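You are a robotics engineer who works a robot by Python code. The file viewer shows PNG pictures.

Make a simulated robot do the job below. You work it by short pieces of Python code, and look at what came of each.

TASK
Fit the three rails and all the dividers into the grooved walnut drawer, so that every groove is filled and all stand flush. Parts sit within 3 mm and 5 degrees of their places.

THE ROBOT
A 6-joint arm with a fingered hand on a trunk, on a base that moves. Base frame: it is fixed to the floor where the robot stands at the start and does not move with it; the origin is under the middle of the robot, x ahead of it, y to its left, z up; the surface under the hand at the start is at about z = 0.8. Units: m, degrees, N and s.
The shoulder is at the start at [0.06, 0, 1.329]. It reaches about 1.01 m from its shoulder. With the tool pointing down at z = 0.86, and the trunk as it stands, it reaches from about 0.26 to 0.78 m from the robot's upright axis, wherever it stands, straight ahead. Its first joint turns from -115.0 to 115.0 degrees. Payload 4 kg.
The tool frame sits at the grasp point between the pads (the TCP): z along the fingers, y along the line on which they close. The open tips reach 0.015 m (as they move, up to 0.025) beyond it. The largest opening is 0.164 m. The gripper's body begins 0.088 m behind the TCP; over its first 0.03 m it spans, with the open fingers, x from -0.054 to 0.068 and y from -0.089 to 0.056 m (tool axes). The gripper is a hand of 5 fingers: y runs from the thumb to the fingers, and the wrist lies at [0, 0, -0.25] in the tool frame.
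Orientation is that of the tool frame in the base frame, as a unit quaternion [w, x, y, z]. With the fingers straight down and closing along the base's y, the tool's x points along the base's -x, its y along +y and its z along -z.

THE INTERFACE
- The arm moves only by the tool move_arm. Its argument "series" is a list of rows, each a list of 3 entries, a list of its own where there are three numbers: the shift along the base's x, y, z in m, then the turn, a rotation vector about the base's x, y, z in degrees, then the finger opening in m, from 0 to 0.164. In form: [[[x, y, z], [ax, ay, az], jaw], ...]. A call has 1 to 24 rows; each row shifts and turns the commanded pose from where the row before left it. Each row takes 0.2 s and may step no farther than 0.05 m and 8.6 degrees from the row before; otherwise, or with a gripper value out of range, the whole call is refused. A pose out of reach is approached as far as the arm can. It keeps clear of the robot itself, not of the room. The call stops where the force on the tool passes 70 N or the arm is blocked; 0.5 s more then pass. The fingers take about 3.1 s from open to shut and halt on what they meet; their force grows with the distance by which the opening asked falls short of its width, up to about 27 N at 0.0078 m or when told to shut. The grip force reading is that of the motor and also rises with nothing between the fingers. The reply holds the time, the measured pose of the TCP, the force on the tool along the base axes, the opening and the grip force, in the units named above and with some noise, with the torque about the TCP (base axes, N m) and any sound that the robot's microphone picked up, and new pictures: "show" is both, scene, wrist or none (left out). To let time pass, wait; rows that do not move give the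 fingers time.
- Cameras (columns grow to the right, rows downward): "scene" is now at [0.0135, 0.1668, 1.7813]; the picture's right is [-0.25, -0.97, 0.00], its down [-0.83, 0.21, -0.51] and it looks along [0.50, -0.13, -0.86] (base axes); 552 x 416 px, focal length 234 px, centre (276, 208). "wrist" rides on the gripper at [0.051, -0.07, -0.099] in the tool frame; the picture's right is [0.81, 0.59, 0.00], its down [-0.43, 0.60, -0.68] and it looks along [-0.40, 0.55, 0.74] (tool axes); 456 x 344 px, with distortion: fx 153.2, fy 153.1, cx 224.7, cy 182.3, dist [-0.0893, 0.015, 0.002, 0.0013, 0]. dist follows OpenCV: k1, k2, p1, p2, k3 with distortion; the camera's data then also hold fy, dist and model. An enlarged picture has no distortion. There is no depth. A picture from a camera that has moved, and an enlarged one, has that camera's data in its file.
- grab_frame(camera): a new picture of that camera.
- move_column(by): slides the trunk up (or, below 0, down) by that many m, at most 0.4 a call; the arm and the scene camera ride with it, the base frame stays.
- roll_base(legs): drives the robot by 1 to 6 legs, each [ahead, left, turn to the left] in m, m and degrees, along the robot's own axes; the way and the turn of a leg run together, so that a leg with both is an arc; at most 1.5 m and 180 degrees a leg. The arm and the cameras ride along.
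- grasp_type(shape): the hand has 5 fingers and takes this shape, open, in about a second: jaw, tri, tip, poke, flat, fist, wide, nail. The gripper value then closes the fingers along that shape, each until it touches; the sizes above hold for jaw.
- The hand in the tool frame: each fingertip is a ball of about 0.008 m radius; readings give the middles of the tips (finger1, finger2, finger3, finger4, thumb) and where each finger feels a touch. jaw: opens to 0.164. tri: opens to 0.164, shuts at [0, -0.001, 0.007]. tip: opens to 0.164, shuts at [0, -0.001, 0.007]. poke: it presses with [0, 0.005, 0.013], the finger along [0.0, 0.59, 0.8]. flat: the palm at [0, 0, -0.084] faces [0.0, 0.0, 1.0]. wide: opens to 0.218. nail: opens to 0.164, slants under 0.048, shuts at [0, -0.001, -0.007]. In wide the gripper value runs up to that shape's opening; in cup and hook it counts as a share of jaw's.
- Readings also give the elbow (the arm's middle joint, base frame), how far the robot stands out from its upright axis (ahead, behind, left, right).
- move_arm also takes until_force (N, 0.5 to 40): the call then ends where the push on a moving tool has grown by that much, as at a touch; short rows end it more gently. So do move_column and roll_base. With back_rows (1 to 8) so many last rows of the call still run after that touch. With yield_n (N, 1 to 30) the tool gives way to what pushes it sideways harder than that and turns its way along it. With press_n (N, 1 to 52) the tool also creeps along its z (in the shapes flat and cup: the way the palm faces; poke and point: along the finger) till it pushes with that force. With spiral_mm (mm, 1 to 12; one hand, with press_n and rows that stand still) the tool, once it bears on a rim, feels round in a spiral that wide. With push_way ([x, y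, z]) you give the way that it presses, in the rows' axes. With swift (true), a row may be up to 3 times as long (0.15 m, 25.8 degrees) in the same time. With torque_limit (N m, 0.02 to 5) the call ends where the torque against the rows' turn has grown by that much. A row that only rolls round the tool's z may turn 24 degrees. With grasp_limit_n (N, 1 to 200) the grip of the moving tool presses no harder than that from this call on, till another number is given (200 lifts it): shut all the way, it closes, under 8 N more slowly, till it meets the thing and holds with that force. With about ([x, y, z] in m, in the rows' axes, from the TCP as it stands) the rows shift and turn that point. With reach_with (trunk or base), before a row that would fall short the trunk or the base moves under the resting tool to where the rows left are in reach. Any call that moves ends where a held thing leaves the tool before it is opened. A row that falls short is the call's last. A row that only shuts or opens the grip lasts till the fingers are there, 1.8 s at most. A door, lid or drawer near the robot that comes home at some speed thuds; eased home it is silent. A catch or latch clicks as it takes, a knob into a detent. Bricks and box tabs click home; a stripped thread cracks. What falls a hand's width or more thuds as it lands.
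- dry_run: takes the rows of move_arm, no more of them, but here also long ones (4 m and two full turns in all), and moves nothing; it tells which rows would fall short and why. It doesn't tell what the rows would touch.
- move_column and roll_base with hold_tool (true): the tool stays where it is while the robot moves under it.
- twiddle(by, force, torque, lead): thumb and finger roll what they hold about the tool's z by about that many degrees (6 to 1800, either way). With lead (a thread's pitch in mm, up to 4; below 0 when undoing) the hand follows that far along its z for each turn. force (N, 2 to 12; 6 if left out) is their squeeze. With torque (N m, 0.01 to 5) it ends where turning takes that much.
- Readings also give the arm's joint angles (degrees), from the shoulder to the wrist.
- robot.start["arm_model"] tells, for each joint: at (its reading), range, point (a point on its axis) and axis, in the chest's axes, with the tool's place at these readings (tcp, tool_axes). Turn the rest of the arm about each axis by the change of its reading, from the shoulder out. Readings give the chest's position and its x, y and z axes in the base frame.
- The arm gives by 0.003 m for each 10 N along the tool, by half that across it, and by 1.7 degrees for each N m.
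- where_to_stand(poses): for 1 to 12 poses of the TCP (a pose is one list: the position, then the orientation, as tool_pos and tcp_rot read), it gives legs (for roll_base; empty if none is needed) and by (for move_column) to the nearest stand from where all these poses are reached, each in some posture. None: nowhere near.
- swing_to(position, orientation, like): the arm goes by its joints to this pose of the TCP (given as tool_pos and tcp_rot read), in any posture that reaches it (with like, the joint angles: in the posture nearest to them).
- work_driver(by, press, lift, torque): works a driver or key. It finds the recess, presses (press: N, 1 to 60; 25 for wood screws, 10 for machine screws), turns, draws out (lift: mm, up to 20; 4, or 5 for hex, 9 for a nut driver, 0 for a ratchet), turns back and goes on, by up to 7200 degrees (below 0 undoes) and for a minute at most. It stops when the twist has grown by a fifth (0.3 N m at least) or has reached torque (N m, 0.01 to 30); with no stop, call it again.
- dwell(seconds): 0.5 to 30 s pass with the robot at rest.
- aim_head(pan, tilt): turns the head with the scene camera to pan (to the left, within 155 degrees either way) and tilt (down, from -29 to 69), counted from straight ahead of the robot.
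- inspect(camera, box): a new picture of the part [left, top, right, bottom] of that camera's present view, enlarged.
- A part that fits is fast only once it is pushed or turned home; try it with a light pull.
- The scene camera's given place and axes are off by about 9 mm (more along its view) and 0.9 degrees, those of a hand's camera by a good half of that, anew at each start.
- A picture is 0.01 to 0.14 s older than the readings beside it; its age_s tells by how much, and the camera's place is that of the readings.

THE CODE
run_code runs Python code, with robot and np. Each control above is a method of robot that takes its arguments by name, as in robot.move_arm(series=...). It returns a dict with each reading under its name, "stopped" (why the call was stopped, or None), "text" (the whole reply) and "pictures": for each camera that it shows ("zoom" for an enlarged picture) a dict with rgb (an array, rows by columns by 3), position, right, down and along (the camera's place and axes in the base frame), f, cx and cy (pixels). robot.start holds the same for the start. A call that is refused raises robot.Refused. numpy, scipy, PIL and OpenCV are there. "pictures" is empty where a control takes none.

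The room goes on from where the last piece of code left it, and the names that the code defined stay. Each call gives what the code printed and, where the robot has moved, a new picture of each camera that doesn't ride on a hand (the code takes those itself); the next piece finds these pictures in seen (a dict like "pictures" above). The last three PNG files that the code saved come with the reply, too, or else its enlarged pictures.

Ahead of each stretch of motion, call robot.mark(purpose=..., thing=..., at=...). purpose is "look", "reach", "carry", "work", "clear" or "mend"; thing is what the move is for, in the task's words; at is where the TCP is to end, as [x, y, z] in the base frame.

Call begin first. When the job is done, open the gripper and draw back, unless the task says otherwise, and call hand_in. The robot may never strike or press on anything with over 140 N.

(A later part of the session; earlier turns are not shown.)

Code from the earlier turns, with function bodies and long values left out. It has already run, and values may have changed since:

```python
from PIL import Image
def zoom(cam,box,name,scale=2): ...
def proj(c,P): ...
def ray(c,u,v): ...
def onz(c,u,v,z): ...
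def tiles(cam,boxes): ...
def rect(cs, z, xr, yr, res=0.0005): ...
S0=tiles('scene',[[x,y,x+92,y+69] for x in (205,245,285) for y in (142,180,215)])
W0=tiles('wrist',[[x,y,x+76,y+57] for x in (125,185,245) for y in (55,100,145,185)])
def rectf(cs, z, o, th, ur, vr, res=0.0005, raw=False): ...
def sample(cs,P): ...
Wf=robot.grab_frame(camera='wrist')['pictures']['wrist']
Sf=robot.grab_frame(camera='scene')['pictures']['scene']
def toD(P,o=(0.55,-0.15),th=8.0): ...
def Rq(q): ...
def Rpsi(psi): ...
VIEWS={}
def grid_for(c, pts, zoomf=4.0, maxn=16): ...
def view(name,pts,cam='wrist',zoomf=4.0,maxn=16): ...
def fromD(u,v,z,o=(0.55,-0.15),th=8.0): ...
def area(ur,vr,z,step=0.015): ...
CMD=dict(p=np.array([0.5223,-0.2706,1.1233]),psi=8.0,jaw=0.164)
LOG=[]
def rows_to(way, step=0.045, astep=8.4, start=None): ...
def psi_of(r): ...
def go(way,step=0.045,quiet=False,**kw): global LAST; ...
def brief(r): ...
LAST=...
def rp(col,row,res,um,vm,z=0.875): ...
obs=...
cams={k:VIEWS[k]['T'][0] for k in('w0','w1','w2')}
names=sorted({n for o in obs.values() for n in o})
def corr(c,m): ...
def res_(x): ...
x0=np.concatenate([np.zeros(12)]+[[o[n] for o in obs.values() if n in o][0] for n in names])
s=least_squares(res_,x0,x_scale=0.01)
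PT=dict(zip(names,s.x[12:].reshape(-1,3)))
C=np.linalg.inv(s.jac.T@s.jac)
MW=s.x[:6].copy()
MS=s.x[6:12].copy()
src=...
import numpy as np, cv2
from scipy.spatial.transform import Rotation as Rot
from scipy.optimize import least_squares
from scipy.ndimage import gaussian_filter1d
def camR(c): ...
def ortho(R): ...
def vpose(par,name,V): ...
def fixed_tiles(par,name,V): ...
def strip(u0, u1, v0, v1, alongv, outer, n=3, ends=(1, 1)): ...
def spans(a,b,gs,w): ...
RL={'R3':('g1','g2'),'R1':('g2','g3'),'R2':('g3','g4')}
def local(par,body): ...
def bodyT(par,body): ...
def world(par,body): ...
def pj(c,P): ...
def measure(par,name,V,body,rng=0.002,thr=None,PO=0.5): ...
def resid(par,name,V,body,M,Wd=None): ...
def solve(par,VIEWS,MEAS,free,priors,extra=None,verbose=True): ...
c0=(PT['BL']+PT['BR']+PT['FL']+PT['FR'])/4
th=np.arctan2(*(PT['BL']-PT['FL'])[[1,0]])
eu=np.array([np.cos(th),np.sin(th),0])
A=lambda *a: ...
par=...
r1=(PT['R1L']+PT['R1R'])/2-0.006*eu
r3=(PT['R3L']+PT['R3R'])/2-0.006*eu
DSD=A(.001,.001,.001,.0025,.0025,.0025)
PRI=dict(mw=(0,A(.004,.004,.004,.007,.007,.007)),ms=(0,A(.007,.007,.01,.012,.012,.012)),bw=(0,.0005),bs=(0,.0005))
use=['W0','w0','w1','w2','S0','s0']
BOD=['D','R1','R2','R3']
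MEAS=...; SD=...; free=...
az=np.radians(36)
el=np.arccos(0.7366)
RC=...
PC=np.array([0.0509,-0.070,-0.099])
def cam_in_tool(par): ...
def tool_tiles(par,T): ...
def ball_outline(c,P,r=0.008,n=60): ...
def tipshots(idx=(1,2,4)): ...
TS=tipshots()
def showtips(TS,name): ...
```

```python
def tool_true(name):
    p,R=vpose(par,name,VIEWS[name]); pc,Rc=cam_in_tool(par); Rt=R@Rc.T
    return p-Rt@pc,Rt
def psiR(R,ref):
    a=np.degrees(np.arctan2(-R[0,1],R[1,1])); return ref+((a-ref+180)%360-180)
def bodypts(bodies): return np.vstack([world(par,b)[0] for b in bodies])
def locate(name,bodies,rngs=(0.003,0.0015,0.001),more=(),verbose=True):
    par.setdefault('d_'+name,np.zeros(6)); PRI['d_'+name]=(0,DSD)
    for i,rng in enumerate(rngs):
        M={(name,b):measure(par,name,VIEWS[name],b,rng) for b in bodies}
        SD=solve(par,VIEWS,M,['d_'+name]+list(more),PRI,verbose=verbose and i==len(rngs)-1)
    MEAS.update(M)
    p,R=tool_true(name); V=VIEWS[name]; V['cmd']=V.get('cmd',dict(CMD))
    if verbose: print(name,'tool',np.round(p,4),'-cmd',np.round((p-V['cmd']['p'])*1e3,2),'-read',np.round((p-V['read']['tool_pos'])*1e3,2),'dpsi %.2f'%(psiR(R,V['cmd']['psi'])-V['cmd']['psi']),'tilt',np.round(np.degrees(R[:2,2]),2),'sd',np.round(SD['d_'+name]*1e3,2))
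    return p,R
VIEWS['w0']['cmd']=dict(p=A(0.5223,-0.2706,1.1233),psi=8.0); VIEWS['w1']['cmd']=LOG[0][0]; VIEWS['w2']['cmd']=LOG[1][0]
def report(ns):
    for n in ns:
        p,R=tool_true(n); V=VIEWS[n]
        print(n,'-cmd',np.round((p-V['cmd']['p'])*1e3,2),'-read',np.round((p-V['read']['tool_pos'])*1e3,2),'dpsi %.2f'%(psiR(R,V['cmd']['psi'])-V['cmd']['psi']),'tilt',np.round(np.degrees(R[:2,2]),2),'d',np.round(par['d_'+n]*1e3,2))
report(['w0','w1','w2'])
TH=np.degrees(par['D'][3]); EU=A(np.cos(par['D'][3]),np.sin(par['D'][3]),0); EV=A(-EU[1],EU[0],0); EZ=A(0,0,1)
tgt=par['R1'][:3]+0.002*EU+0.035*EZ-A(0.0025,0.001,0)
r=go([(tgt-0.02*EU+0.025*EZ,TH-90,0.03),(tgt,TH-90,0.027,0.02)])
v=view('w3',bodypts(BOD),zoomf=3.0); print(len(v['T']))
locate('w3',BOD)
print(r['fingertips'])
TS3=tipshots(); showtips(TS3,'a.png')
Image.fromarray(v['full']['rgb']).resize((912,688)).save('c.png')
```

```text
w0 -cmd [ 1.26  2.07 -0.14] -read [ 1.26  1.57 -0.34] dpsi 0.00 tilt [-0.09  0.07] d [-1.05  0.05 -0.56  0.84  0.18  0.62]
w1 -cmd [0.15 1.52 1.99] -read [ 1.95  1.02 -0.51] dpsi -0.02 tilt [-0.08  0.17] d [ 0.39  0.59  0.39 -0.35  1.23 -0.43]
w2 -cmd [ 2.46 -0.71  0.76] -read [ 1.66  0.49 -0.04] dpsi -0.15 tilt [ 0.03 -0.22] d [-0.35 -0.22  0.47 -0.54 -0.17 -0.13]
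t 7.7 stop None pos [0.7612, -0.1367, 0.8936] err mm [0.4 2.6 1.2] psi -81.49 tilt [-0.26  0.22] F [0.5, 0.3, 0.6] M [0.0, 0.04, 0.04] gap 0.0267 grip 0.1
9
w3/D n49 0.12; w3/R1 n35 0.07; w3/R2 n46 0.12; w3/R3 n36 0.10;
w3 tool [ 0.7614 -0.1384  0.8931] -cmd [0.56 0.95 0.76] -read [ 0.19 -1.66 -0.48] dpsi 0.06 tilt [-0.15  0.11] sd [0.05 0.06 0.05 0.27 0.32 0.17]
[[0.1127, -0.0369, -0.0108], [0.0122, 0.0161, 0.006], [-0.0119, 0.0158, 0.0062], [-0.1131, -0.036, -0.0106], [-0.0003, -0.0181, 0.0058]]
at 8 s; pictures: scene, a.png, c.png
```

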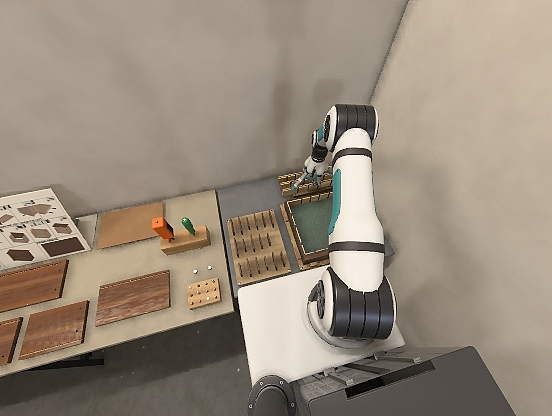

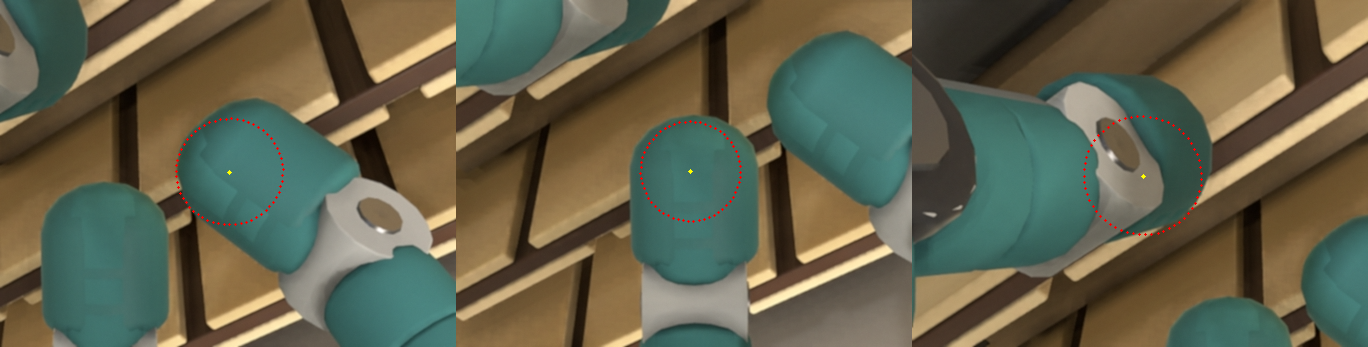

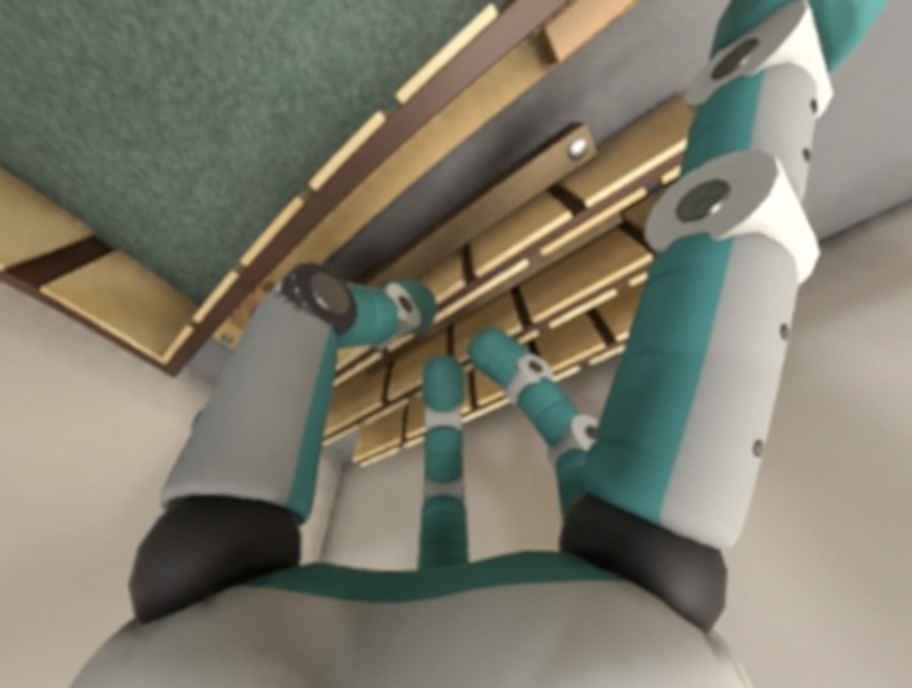

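```python
use=['W0','w0','w1','w2','w3','S0','s0']
STR=['WD','t','gw','sw','LT','gs','g1','g2','g3','g4','bw','bs']
SD=solve(par,VIEWS,MEAS,['mw','ms']+BOD+['d_'+n for n in use]+STR,PRI)
for k in ['mw']+BOD+STR: print(k,np.round(par[k]*1e3,2),'+-',np.round(SD[k]*1e3,2))
report(['w0','w1','w2','w3'])
def axes():
    global TH,EU,EV
    TH=np.degrees(par['D'][3]); EU=A(np.cos(par['D'][3]),np.sin(par['D'][3]),0); EV=A(-EU[1],EU[0],0)
axes()
p,R=tool_true('w3'); tgt=par['R1'][:3]+0.0011*EU-0.001*EZ
d=tgt-p; print(d)
r=go([(CMD['p']+d*A(1,1,0.4),TH-90,0.028),(CMD['p']+d,TH-90,0.028)],until_force=5)
if not r['stopped']:
    r=go([(CMD['p'],CMD['psi'],0.0)])
    print(r['text'])
v=view('w4',bodypts(BOD),zoomf=3.0)
TS4=tipshots(); showtips(TS4,'a.png')
Image.fromarray(v['full']['rgb']).resize((912,688)).save('c.png')
```

```text
W0/D n172 0.11; W0/R1 n62 0.20; W0/R2 n62 0.26; W0/R3 n52 0.16; w0/D n172 0.09; w0/R1 n69 0.07; w0/R2 n77 0.09; w0/R3 n64 0.07; w1/D n124 0.08; w1/R1 n68 0.08; w1/R2 n86 0.09; w1/R3 n63 0.08; w2/D n87 0.07; w2/R1 n55 0.08; w2/R2 n54 0.10; w2/R3 n51 0.10; S0/D n172 0.07; S0/R1 n72 0.07; S0/R2 n87 0.07; S0/R3 n79 0.06; s0/D n147 0.08; s0/R1 n72 0.06; s0/R2 n88 0.05; s0/R3 n80 0.07; w3/D n49 0.09; w3/R1 n35 0.07; w3/R2 n46 0.08; w3/R3 n36 0.10;
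mw [ 2.59  2.76  2.67  1.46 -0.48  8.18] +- [1.15 2.6  2.78 1.12 2.83 3.05]
D [ 557.47 -169.61  865.77  147.42   -0.      0.  ] +- [1.11 1.08 3.81 3.95 0.01 0.01]
R1 [ 761.55 -139.24  857.8  3289.25   -0.51    0.  ] +- [1.17 1.15 3.82 3.98 0.61 0.1 ]
R2 [ 801.   -133.41  857.78  147.2    -0.13   -0.  ] +- [1.24 1.23 3.82 3.99 0.59 0.1 ]
R3 [ 840.49 -127.54  857.72  147.5     0.05   -0.  ] +- [1.32 1.33 3.82 3.99 0.54 0.1 ]
WD [305.51 264.64] +- [1.11 0.96]
t [3.09] +- [0.03]
gw [7.21] +- [0.07]
sw [13.12] +- [0.08]
LT [303.81  11.65] +- [1.11 0.08]
gs [-83.2    0.54  62.35] +- [0.3  0.05 0.23]
g1 [107.73  63.8   19.96 -29.87 -94.68] +- [0.4  0.24 0.09 0.12 0.35]
g2 [  44.88  -49.84 -104.63] +- [0.17 0.19 0.39]
g3 [ 99.7   29.93 -19.92 -74.74] +- [0.37 0.12 0.09 0.28]
g4 [  79.78   35.92   -7.93  -57.77 -107.63] +- [0.29 0.14 0.06 0.22 0.39]
bw [0.44 0.27 0.31] +- [0.03 0.04 0.06]
bs [0.11 0.06 0.15] +- [0.03 0.04 0.04]
w0 -cmd [ 1.08  1.96 -0.15] -read [ 1.08  1.46 -0.35] dpsi 0.01 tilt [-0.11  0.08] d [-1.19 -0.09 -0.58  1.03  0.54  0.79]
w1 -cmd [0.28 1.63 2.07] -read [ 2.08  1.13 -0.43] dpsi -0.01 tilt [-0.09  0.19] d [ 0.55  0.65  0.47  0.    1.41 -0.27]
w2 -cmd [ 2.92 -0.62  0.9 ] -read [2.12 0.58 0.1 ] dpsi -0.15 tilt [ 0.03 -0.2 ] d [ 0.1  -0.17  0.61 -0.19 -0.26 -0.05]
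w3 -cmd [1.12 0.9  0.99] -read [ 0.75 -1.72 -0.26] dpsi 0.06 tilt [-0.13  0.13] d [-0.5   0.02 -0.2  -1.38  0.66 -0.6 ]
[ 0.00068629 -0.00066386 -0.03653745]
t 9.6 stop None pos [0.7609, -0.139, 0.8561] err mm [-0.6  1.   0.3] psi -81.49 tilt [-0.17  0.15] F [-0.5, -0.4, 0.0] M [0.0, 0.0, 0.02] gap 0.0276 grip 0.0
t 10.9 stop None pos [0.7617, -0.1379, 0.8553] err mm [ 0.2  2.1 -0.5] psi -81.49 tilt [-0.17  0.15] F [0.3, 0.6, -0.6] M [0.02, 0.0, -0.02] gap 0.0096 grip 26.9
time: 10.9
tool_pos: [0.7617, -0.1379, 0.8553]
tcp_rot: [-0.002, 0.653, 0.758, 0.0]
force: [0.3, 0.6, -0.6]
mean force: [0.23, -0.23, 0.28]
moment: [0.02, 0.0, -0.02]
finger_gap: 0.0096
grip_force: 26.9
shape: tri
fingertips: [[0.108, -0.0347, -0.0065], [0.0057, 0.0098, 0.0063], [-0.0055, 0.0086, 0.0056], [-0.1078, -0.0351, -0.0056], [-0.0002, -0.0131, 0.0053]]
touch: [-, [0.0041, 0.0054, 0.0056], [-0.0051, 0.0068, 0.008], -, [-0.0004, -0.0078, 0.0062]]
joint angles: [18.0, 71.8, 0.0, 70.4, 0.3, 37.9, -18.8]
elbow: [0.4854, -0.0914, 1.4003]
joints allow a turn about the tool's z of: [190.0, -150.0]
trunk travel left (down, up): [-0.857, 0.133]
robot x, y, heading: [0.0818, -0.0403, 7.9]
stands out: [0.716, 0.351, 0.308, 0.314]
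chest position: [0.0853, -0.0397, 1.3278]
chest axes: [[0.9902, 0.1398, -0.0023], [-0.1398, 0.9902, 0.0], [0.0023, 0.0003, 1.0]]
head pan, tilt: [-14.3, 59.2]
at 11 s; pictures: scene, a.png, c.png
```

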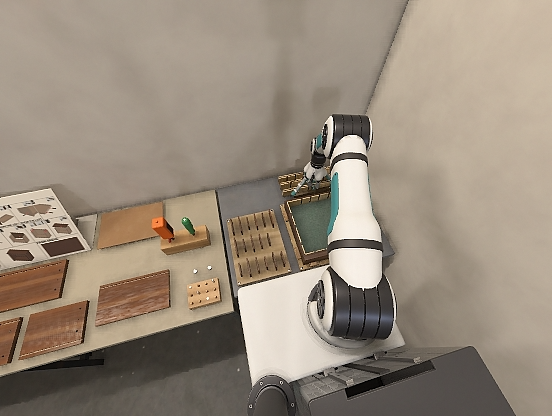

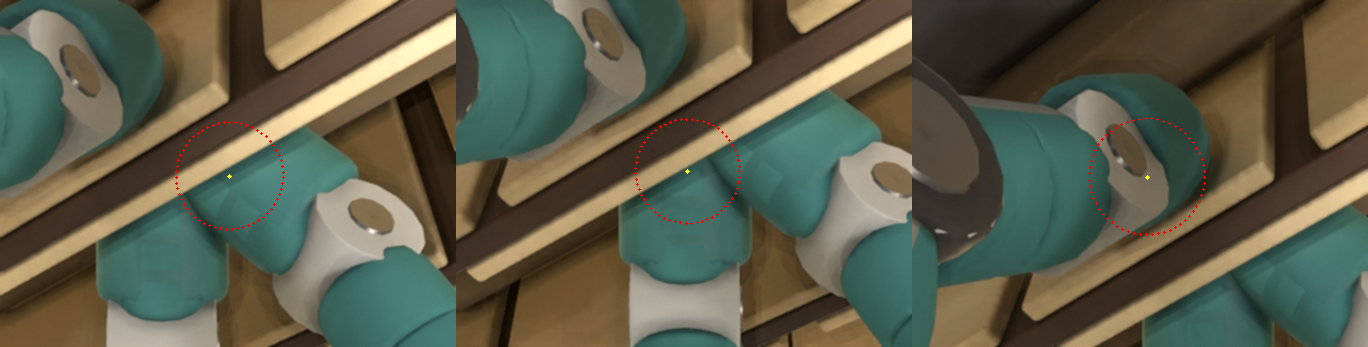

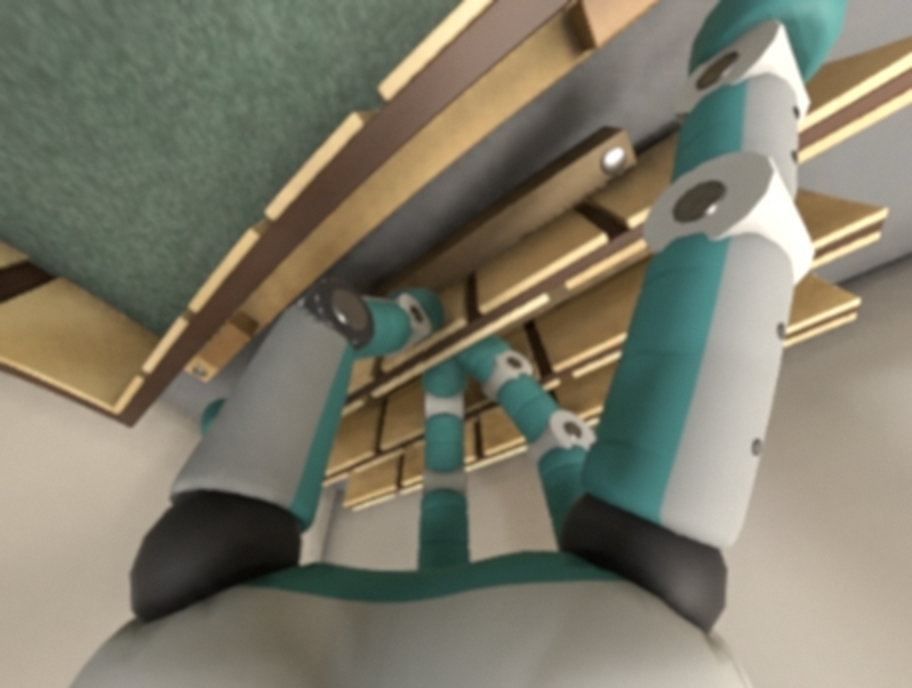

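```python
locate('w4',['D','R2','R3'])
def held(name,body,init,rngs=(0.003,0.0015,0.001),verbose=True):
    # pose of a held part, as a new body for this view; init=(p,R) in the tool frame
    pt,Rt=tool_true(name); key=body[:2]+'_'+name
    p=pt+Rt@init[0]; R=Rt@init[1]; yaw=np.arctan2(R[1,0],R[0,0]); rv=(Rot.from_euler('z',-yaw)*Rot.from_matrix(R)).as_rotvec()
    par[key]=A(*p,yaw,rv[0],rv[1]); PRI[key]=(par[key].copy(),A(.01,.01,.01,.1,.1,.1))
    for i,rng in enumerate(rngs):
        M={(name,key):measure(par,name,VIEWS[name],key,rng)}
        SD=solve(par,VIEWS,M,[key],PRI,verbose=verbose and i==len(rngs)-1)
    p,R=bodyT(par,key); rel=(Rt.T@(p-pt),Rt.T@R)
    if verbose: print(key,'world',np.round(p,4),'yaw-TH %.2f'%((np.degrees(par[key][3])-TH+90)%180-90),'roll/pitch',np.round(np.degrees(par[key][4:]),2),'in tool',np.round(rel[0]*1e3,2),'long axis',np.round(np.degrees(rel[1][:,1]),2),'up',np.round(np.degrees(rel[1][:,2]),2),'sd',np.round(SD[key]*1e3,2))
    return rel
pt,Rt=tool_true('w4'); p,R=bodyT(par,'R1'); rel=(Rt.T@(p-pt),Rt.T@R); print(rel)
rel=held('w4','R1',rel)
robot.mark(purpose='carry',thing='near rail',at=[0.558,-0.17,0.865])
r=go([(CMD['p']+0.03*EZ,CMD['psi'],0.0,0.01),(CMD['p']+0.09*EZ,CMD['psi'],0.0,0.02)])
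print(r['fingertips'],r.get('touch'))
def heldpts(body,rel):
    l=local(par,body)[:,:3]; Rt=Rq(LAST['tcp_rot']).as_matrix()
    return (l@rel[1].T+rel[0])@Rt.T+LAST['tool_pos']
v=view('w5',np.vstack([bodypts(['D','R2','R3']),heldpts('R1',rel)]),zoomf=3.0)
locate('w5',['D','R2','R3'])
rel5=held('w5','R1',rel,rngs=(0.004,0.003,0.0015,0.001))
Image.fromarray(v['full']['rgb']).resize((912,688)).save('c.png')
zoom('scene',[265,140,357,209],'a.png');
```

```text
w4/D n43 0.08; w4/R2 n32 0.07; w4/R3 n39 0.14;
w4 tool [ 0.7618 -0.1395  0.8549] -cmd [ 0.27  0.47 -0.95] -read [ 0.09 -1.61 -0.44] dpsi 0.09 tilt [-0.07  0.13] sd [0.04 0.05 0.04 0.17 0.32 0.17]
(array([ 0.00030789, -0.00020353, -0.00293765]), array([[ 0.0014066 , -0.99999714,  0.00193226],
       [-0.99999861, -0.00140833, -0.00089577],
       [ 0.00089849, -0.001931  , -0.99999773]]))

R1_w4 world [ 0.7615 -0.1392  0.8578] yaw-TH 0.01 roll/pitch [-0.03  0.  ] in tool [ 0.31 -0.2  -2.94] long axis [-57.3   -0.08  -0.11] up [  0.11  -0.05 -57.3 ] sd [ 10.  10.  10. 100. 100. 100.]
t 12.6 stop None pos [0.7622, -0.1417, 0.9468] err mm [ 0.7 -1.7  1. ] psi -81.49 tilt [-0.17  0.15] F [0.6, -0.4, -1.7] M [0.01, 0.04, 0.0] gap 0.0095 grip 27.0
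[[0.0936, -0.0304, 0.0035], [0.0065, 0.0085, 0.0055], [-0.0055, 0.0086, 0.0056], [-0.0971, -0.0298, 0.0017], [0.0007, -0.0116, 0.0061]] [None, [0.0062, 0.0065, 0.0056], [-0.0048, 0.0062, 0.0069], None, [0.0005, -0.0078, 0.0063]]
w5/D n57 0.07; w5/R2 n6 1.37; w5/R3 n40 0.13;
w5 tool [ 0.7624 -0.1416  0.9459] -cmd [ 0.91 -1.66  0.03] -read [ 0.23  0.07 -0.95] dpsi 0.08 tilt [0.02 0.08] sd [0.09 0.1  0.08 0.47 0.44 0.2 ]
w5/R1_w5 n28 0.07;
R1_w5 world [ 0.7585 -0.1417  0.9489] yaw-TH 0.28 roll/pitch [-0.78  4.44] in tool [ 0.49 -3.92 -3.05] long axis [-57.29   0.23   0.7 ] up [ -0.72  -4.4  -57.12] sd [0.23 0.05 0.35 2.55 4.12 9.79]
a.png {'position': array([0.0751, 0.128 , 1.7812]), 'right': array([-0.1084, -0.9941,  0.0006]), 'down': array([-0.8547,  0.0929, -0.5107]), 'along': array([ 0.5077, -0.0559, -0.8597]), 'f': 1402.7, 'cx': 66.0, 'cy': 409.0, 'age_s': 0.045}
at 13 s; pictures: scene, c.png, a.png
```

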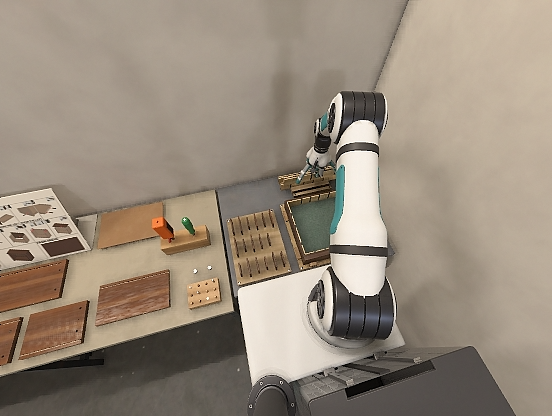

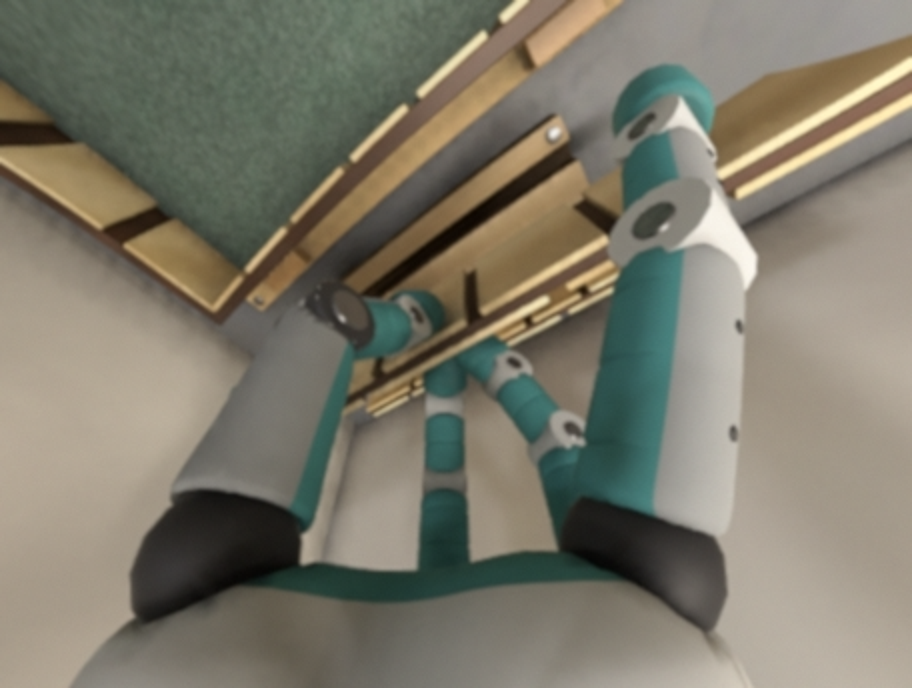

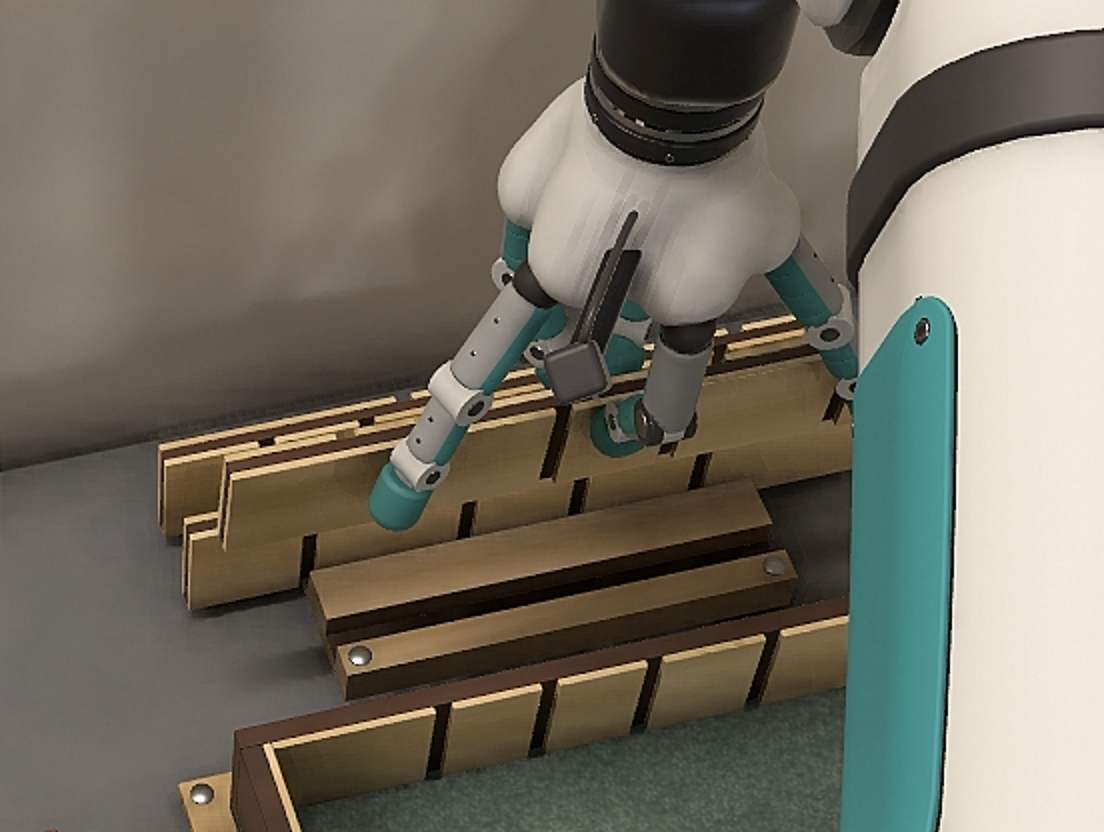

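```python
w=robot.grab_frame(camera='wrist')['pictures']['wrist']; print(w['position'],VIEWS['w5']['full']['position'])
Image.fromarray(w['rgb']).resize((912,688)).save('a.png')
zoom('wrist',[165,115,317,229],'b.png')
zoom('wrist',[304,0,456,114],'c.png');
```

```text
[ 0.685  -0.1009  1.0452] [ 0.685  -0.1009  1.0452]
b.png {'position': array([ 0.685 , -0.1009,  1.0452]), 'right': array([0.4595, 0.8881, 0.0027]), 'down': array([ 0.6545, -0.3407,  0.675 ]), 'along': array([ 0.6004, -0.3085, -0.7378]), 'f': 439.8, 'cx': 177.4, 'cy': 205.9, 'age_s': 0.045}
c.png {'position': array([ 0.685 , -0.1009,  1.0452]), 'right': array([0.4595, 0.8881, 0.0027]), 'down': array([ 0.6545, -0.3407,  0.675 ]), 'along': array([ 0.6004, -0.3085, -0.7378]), 'f': 378.7, 'cx': -201.6, 'cy': 523.6, 'age_s': 0.045}
at 13 s; pictures: a.png, b.png, c.png
```

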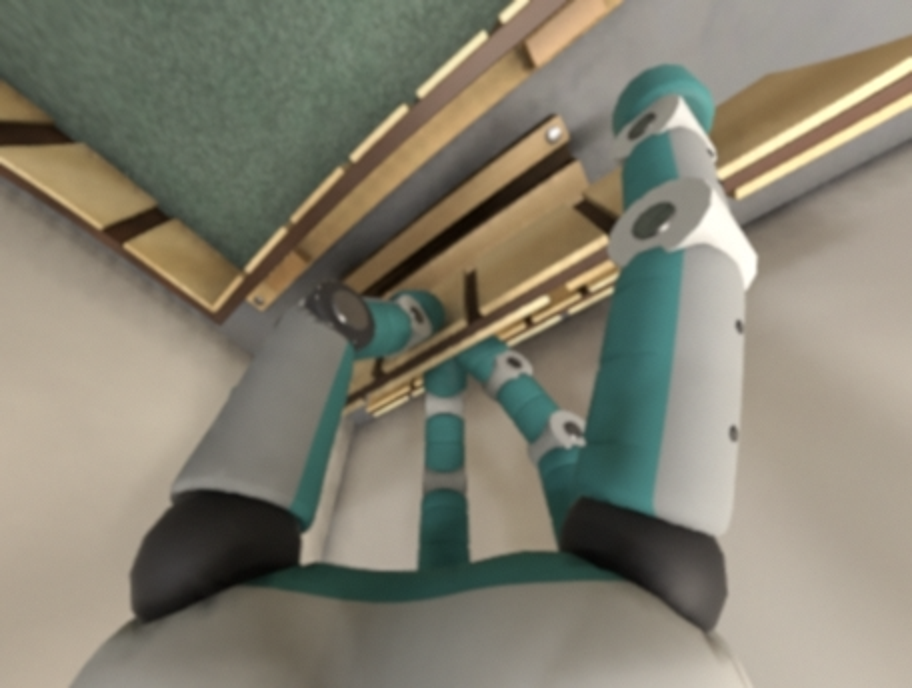

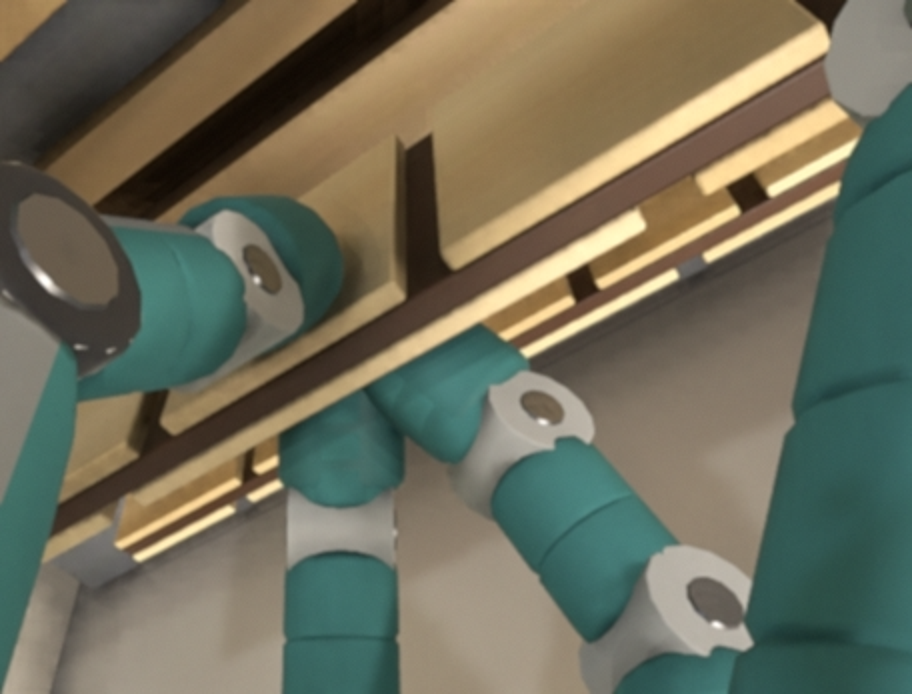

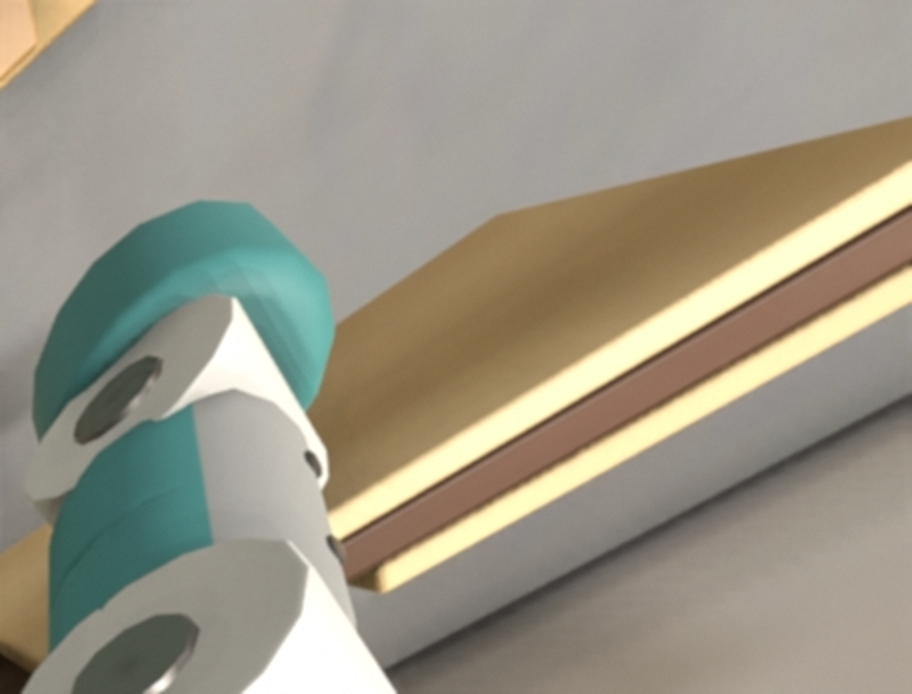

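```python
def face(name,body,u,vr,zr,res=0.00025,T=None):
    p,R=bodyT(par,body); vs=np.arange(vr[0],vr[1],res*np.sign(vr[1]-vr[0])); zs=np.arange(zr[1],zr[0],-res)
    Z,V_=np.meshgrid(zs,vs,indexing='ij'); P=np.stack([np.full_like(Z,u),V_,Z],-1)@R.T+p
    im=sample(fixed_tiles(par,name,VIEWS[name]),P).copy()
    for z in np.arange(0,zr[0],-0.01):
        y=int(round((zr[1]-z)/res)); im[y,::8]=(255,0,0)
    return im
T_=par['LT'][1]
ims=[face('S0','R1',T_/2,(-0.16,0.16),(-0.07,0.005)),face('w1','R1',T_/2,(-0.16,0.16),(-0.07,0.005)),face('w1','D',par['WD'][1]/2-0.003,(0.16,-0.16),(-0.07,0.005)),face('w5','R1_w5',T_/2,(-0.16,0.16),(-0.07,0.005))]
Image.fromarray(np.vstack([i[:,:1280] for i in ims])).save('a.png')
def overlay(name,bodies,fn,scale=2):
    V=VIEWS[name]; p,R=vpose(par,name,V); c=dict(V['full'],position=p,right=R[:,0],down=R[:,1],along=R[:,2])
    im=cv2.resize(V['full']['rgb'],None,fx=scale,fy=scale,interpolation=cv2.INTER_CUBIC)
    for b in bodies:
        P=world(par,b)[0]; ok=((P-p)@R[:,2])>0.4*np.linalg.norm(P-p,axis=1)
        for u,v in proj(c,P[ok])*scale: cv2.circle(im,(int(u),int(v)),1,(255,0,0),-1)
    Image.fromarray(im).save(fn)
overlay('w4',['D','R1','R2','R3'],'b.png'); overlay('w5',['D','R1_w5'],'c.png')
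```

```text
at 13 s; pictures: a.png, b.png, c.png
```

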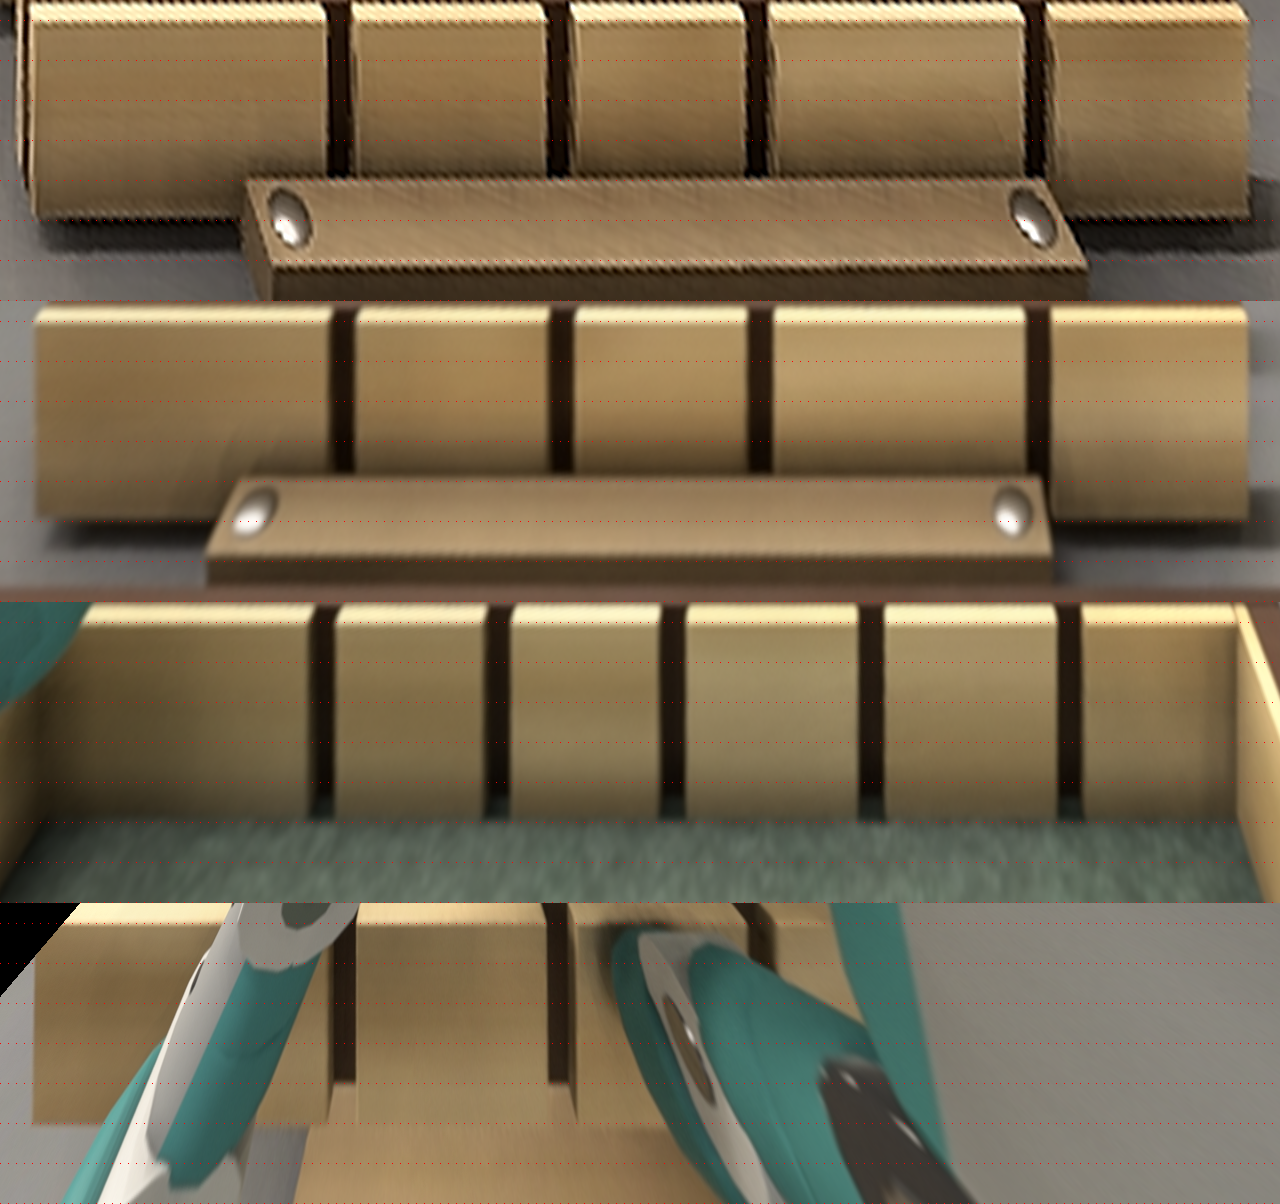

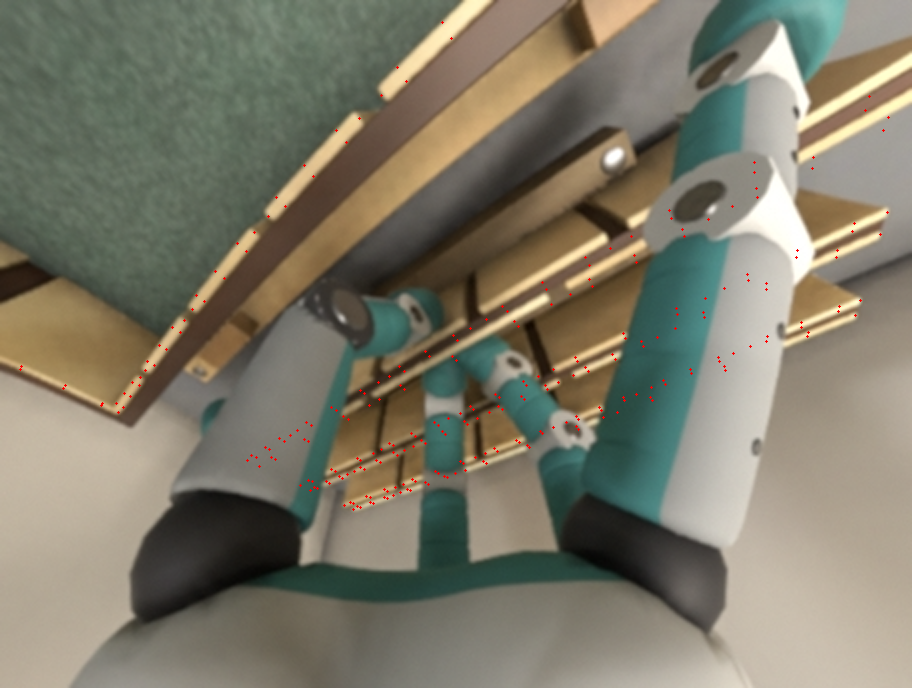

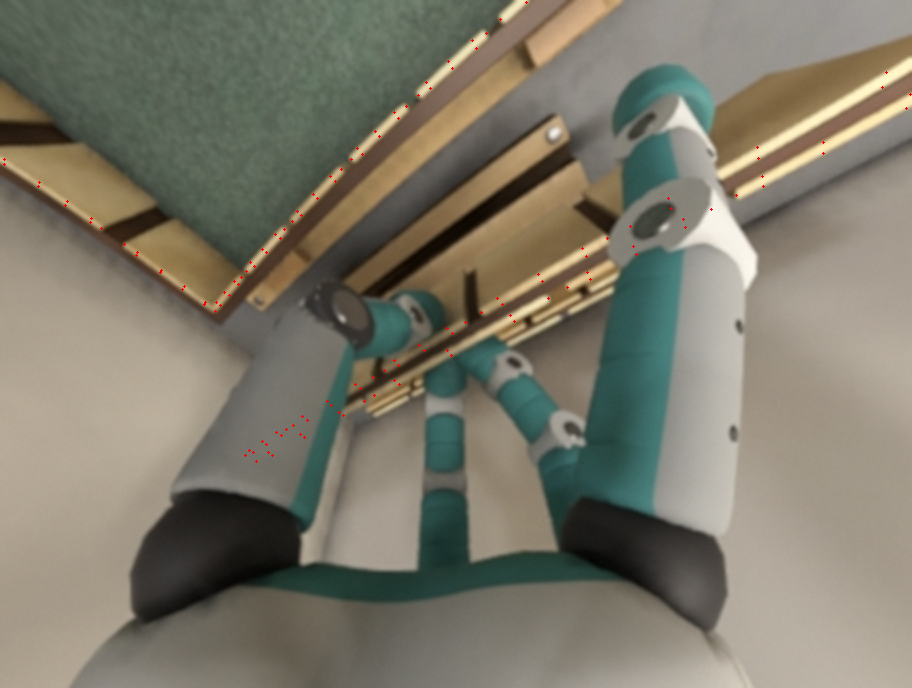

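```python
src2 = r'''
_local0=globals().get('_local0',local)
def local2(par,body):
    # columns: pos(3), normal(3), plane normal(3), halflen, kind
    if body[0]=='V': return localV(par,body)
    l=_local0(par,body); n=len(l)
    L_=np.c_[l[:,:3],l[:,3:5],np.zeros(n),np.tile([0,0,1.],(n,1)),l[:,5:7]]
    if body[0]=='R' and '_' in body:
        L,T=par['LT']; H=par['H'][0]; f,b_=RL[body[:2]]; o=[]
        for g,s in((f,-1),(b_,1)):
            sp=spans(-L/2,L/2,par[g],par['gw'][0])
            for i,(a,b) in enumerate(sp):
                for z in(-0.008,-0.018,-0.028,-0.036):
                    o.append((s*T/2,a,z,0,-1,0,s,0,0,.003,4 if i==0 else 3)); o.append((s*T/2,b,z,0,1,0,s,0,0,.003,4 if i==len(sp)-1 else 3))
                for fr in(.15,.38,.62,.85): o.append((s*T/2,a+(b-a)*fr,-H,0,0,-1,s,0,0,.003,4))
        L_=np.vstack([L_,o])
    return L_
def world(par,body):
    l=local2(par,body); p,R=bodyT(par,body)
    return l[:,:3]@R.T+p, l[:,3:6]@R.T, l[:,6:9]@R.T, l[:,9], l[:,10].astype(int)
def measure(par,name,V,body,rng=0.002,thr=150,PO=0.5,mask=None):
    T=fixed_tiles(par,name,V); P,N,UP,hl,kind=world(par,body); p,R=vpose(par,name,V)
    s=np.arange(-rng-0.001,rng+0.001+1e-9,0.00005); out=[]
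    for i in range(len(P)):
        if mask is not None and not mask[i]: continue
        up=UP[i]; dv=P[i]-p; dv=dv/np.linalg.norm(dv)
        if dv@up>-0.08: continue
        if kind[i] in(3,4,5) and dv@N[i]<0.02: continue
        if kind[i]==6 and dv@N[i]>-0.1: continue
        tg=np.cross(up,N[i]); Q=P[i]+s[:,None,None]*N[i]+np.linspace(-hl[i],hl[i],9)[None,:,None]*tg
        best=None
        for t in T:
            uv,z=pj(t,Q[[0,0,-1,-1],[0,-1,0,-1]]); h,w=t['rgb'].shape[:2]
            if z.min()<=0.02: continue
            m=min(uv[:,0].min(),w-uv[:,0].max(),uv[:,1].min(),h-uv[:,1].max())
            if m>3 and (best is None or (t['f'],m)>best[0]): best=((t['f'],m),t)
        if best is None: continue
        t=best[1]; uv,_=pj(t,Q); uv=(uv-PO).astype(np.float32)
        im=cv2.remap(t['rgb'],uv[...,0],uv[...,1],cv2.INTER_LINEAR).astype(float)
        a,_=pj(t,np.array([P[i],P[i]+0.001*N[i],P[i]+0.001*tg])); e1=a[1]-a[0]; e2=a[2]-a[0]
        ppm=abs(e1[0]*e2[1]-e1[1]*e2[0])/np.linalg.norm(e2)
        if ppm<(0.55 if kind[i]<3 else 0.4): continue
        col=im.mean(1); g=col@[0.4,0.5,0.1]
        sg=max(0.7/ppm,0.15)/0.05
        if kind[i] in(4,5): dg=np.linalg.norm(gaussian_filter1d(col,sg,axis=0,order=1,mode='nearest'),axis=1)
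        else: dg=-gaussian_filter1d(g,sg,order=1,mode='nearest')
        k0=20; k=k0+np.argmax(dg[k0:-k0])
        if k<=k0 or k>=len(s)-k0-1: continue
        off=int(min(1.5 if kind[i]<3 else 3,max(0.8,2.2/ppm))/0.05)
        ci=col[max(k-off,0)]; co=col[min(k+off,len(s)-1)]
        con=(ci-co)@[0.4,0.5,0.1]
        if co[1]>co[0]*1.45 and co[2]>co[0]*1.3: continue
        if kind[i]<3:
            if ci[0]<thr or ci[0]-ci[2]<25 or ci[1]<0.8*ci[0] or ci[1]>1.02*ci[0]: continue
            if abs(co[0]-co[2])<22 and co[0]>135 and not(body[0]=='R' and '_' in body): continue
            if con<(55 if kind[i]!=1 else 25): continue
        elif kind[i]<5:
            if ci[0]<70 or ci[0]<1.3*ci[2] or ci[1]<0.72*ci[0] or ci[1]>1.02*ci[0]: continue
            if kind[i]==3 and con<30: continue
            if kind[i]==4: con=np.linalg.norm(ci-co)
            if con<22: continue
        else:
            if ci[0]<1.12*ci[1] or ci[0]<1.15*ci[2] or ci[0]>200: continue
            if kind[i]==5: con=np.linalg.norm(ci-co)
            if con<18: continue
        if im[max(k-off,0),:,0].std()>18: continue
        a_,b_,c_=dg[k-1:k+2]; ss=s[k]+0.00005*0.5*(a_-c_)/(a_-2*b_+c_)
        X=P[i]+ss*N[i]; d=R.T@(X-p)
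        out.append((i,*(d/np.linalg.norm(d)),ppm,con,ss))
    return np.array(out).reshape(-1,7)
def resid(par,name,V,body,M,Wd=None):
    P,N,UP,hl,kind=Wd if Wd is not None else world(par,body); p,R=vpose(par,name,V); i=M[:,0].astype(int)
    d=M[:,1:4]@R.T; X=p+d*(((P[i]-p)*UP[i]).sum(1)/(d*UP[i]).sum(1))[:,None]
    bias=np.r_[par['bw' if V['cam']=='wrist' else 'bs'],0.0002,0,0,0][kind[i]]
    e=((X-P[i])*N[i]).sum(1)-bias/M[:,4]
    sig=np.hypot(0.00022/M[:,4],0.00004)*np.where(kind[i]==0,1,1.6)
    return e,sig
'''
open('fit2.py','w').write(src2); exec(src2)
par['H']=A(0.050)
rel4=held('w4','R1',rel5); rel5=held('w5','R1',rel5)
M=measure(par,'w5',VIEWS['w5'],'R1_w5',0.001); k=world(par,'R1_w5')[4][M[:,0].astype(int)]
for kk in range(5): print(kk,np.round(M[k==kk,6]*1e3,2))
del MEAS[('w5','R2')], MEAS[('w5','R3')]
# general motion helpers
CMD['R']=Rpsi(CMD['psi'])
def Rcmd(psi,tilt=(0,0)): return Rot.from_rotvec([tilt[0],tilt[1],0],degrees=True)*Rpsi(psi)
CMD['tilt']=A(0,0)
def rows_to(way,step=0.045,astep=8.2):
    s=dict(CMD); rows=[]
    for w in way:
        p=np.array(w.get('p',s['p']),float); psi=w.get('psi',s['psi']); tilt=np.array(w.get('tilt',s['tilt']),float); jaw=w.get('jaw',s['jaw'])
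        n=max(w.get('n',1),int(np.ceil(max(np.linalg.norm(p-s['p'])/w.get('step',step),np.hypot(psi-s['psi'],np.linalg.norm(tilt-s['tilt']))/astep)-1e-9)))
        Rp=Rcmd(s['psi'],s['tilt'])
        for i in range(n):
            f=(i+1)/n; Rn=Rcmd(s['psi']+(psi-s['psi'])*f,s['tilt']+(tilt-s['tilt'])*f)
            rows.append([list(map(float,(p-s['p'])/n)),list(map(float,(Rn*Rp.inv()).as_rotvec(degrees=True))),float(jaw if w.get('now') else s['jaw']+(jaw-s['jaw'])*f)]); Rp=Rn
        s=dict(p=p,psi=psi,tilt=tilt,jaw=jaw,R=Rcmd(psi,tilt))
    return rows,s
def split_R(R,ref):
    z=R[:,2]; ax=np.cross([0,0,-1.],z); n=np.linalg.norm(ax); tv=ax/n*np.arcsin(n) if n>1e-9 else np.zeros(3)
    R2=Rot.from_rotvec(-tv).as_matrix()@R
    return psiR(R2,ref),np.degrees(tv[:2])
def go(*way,step=0.045,quiet=False,**kw):
    global LAST
    rows,s=rows_to(way,step)
    for i in range(0,len(rows),24):
        r=robot.move_arm(series=rows[i:i+24],**kw); LAST=r
        if r['stopped']: break
    CMD.update(s)
    if r['stopped']:
        CMD['p']=np.array(r['tool_pos']); CMD['psi'],CMD['tilt']=split_R(Rq(r['tcp_rot']).as_matrix(),CMD['psi']); CMD['R']=Rcmd(CMD['psi'],CMD['tilt'])
    LOG.append((dict(CMD),{k:v for k,v in r.items() if k!='pictures'}))
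    if not quiet: brief(r)
    return r
def brief(r):
    ps,ti=split_R(Rq(r['tcp_rot']).as_matrix(),CMD['psi'])
    print('t',r['time'],'stop',r['stopped'],'pos',r['tool_pos'],'err',np.round((np.array(r['tool_pos'])-CMD['p'])*1e3,1),'psi %.2f'%ps,'tilt',np.round(ti,2),'F',r['force'],'M',r['moment'],'gap',r['finger_gap'],'grip',r['grip_force'],'idle',np.round(np.array(r['fingertips'])[[0,3]][:,[0,2]].ravel()*1e3), r.get('sound',''))
```

```text
w4/R1_w4 n38 0.04;
R1_w4 world [ 0.7573 -0.1397  0.858 ] yaw-TH -0.05 roll/pitch [0.04 5.13] in tool [ 0.51 -4.46 -3.15] long axis [-57.3   -0.14  -0.18] up [  0.19  -5.17 -57.06] sd [0.06 0.04 0.08 0.62 1.08 2.22]
w5/R1_w5 n42 0.07;
R1_w5 world [ 0.7583 -0.1417  0.9492] yaw-TH 0.12 roll/pitch [-0.54  4.17] in tool [ 0.51 -4.14 -3.38] long axis [-57.29   0.06   0.46] up [ -0.47  -4.13 -57.14] sd [0.1  0.04 0.15 0.68 1.22 1.46]
0 [0.06 0.02 0.03 0.22 0.09 0.1  0.11 0.1  0.09 0.11 0.13 0.15]
1 [-0.02 -0.01  0.03  0.04  0.02  0.16  0.18  0.17  0.09  0.06]
2 [-0.02 -0.1   0.05 -0.03  0.1   0.17]
3 [-0.02  0.04  0.02  0.07  0.05  0.08  0.06  0.11]
4 [-0.1   0.01  0.07 -0.11  0.06  0.14]
at 13 s; pictures: none, as the robot has not moved
```

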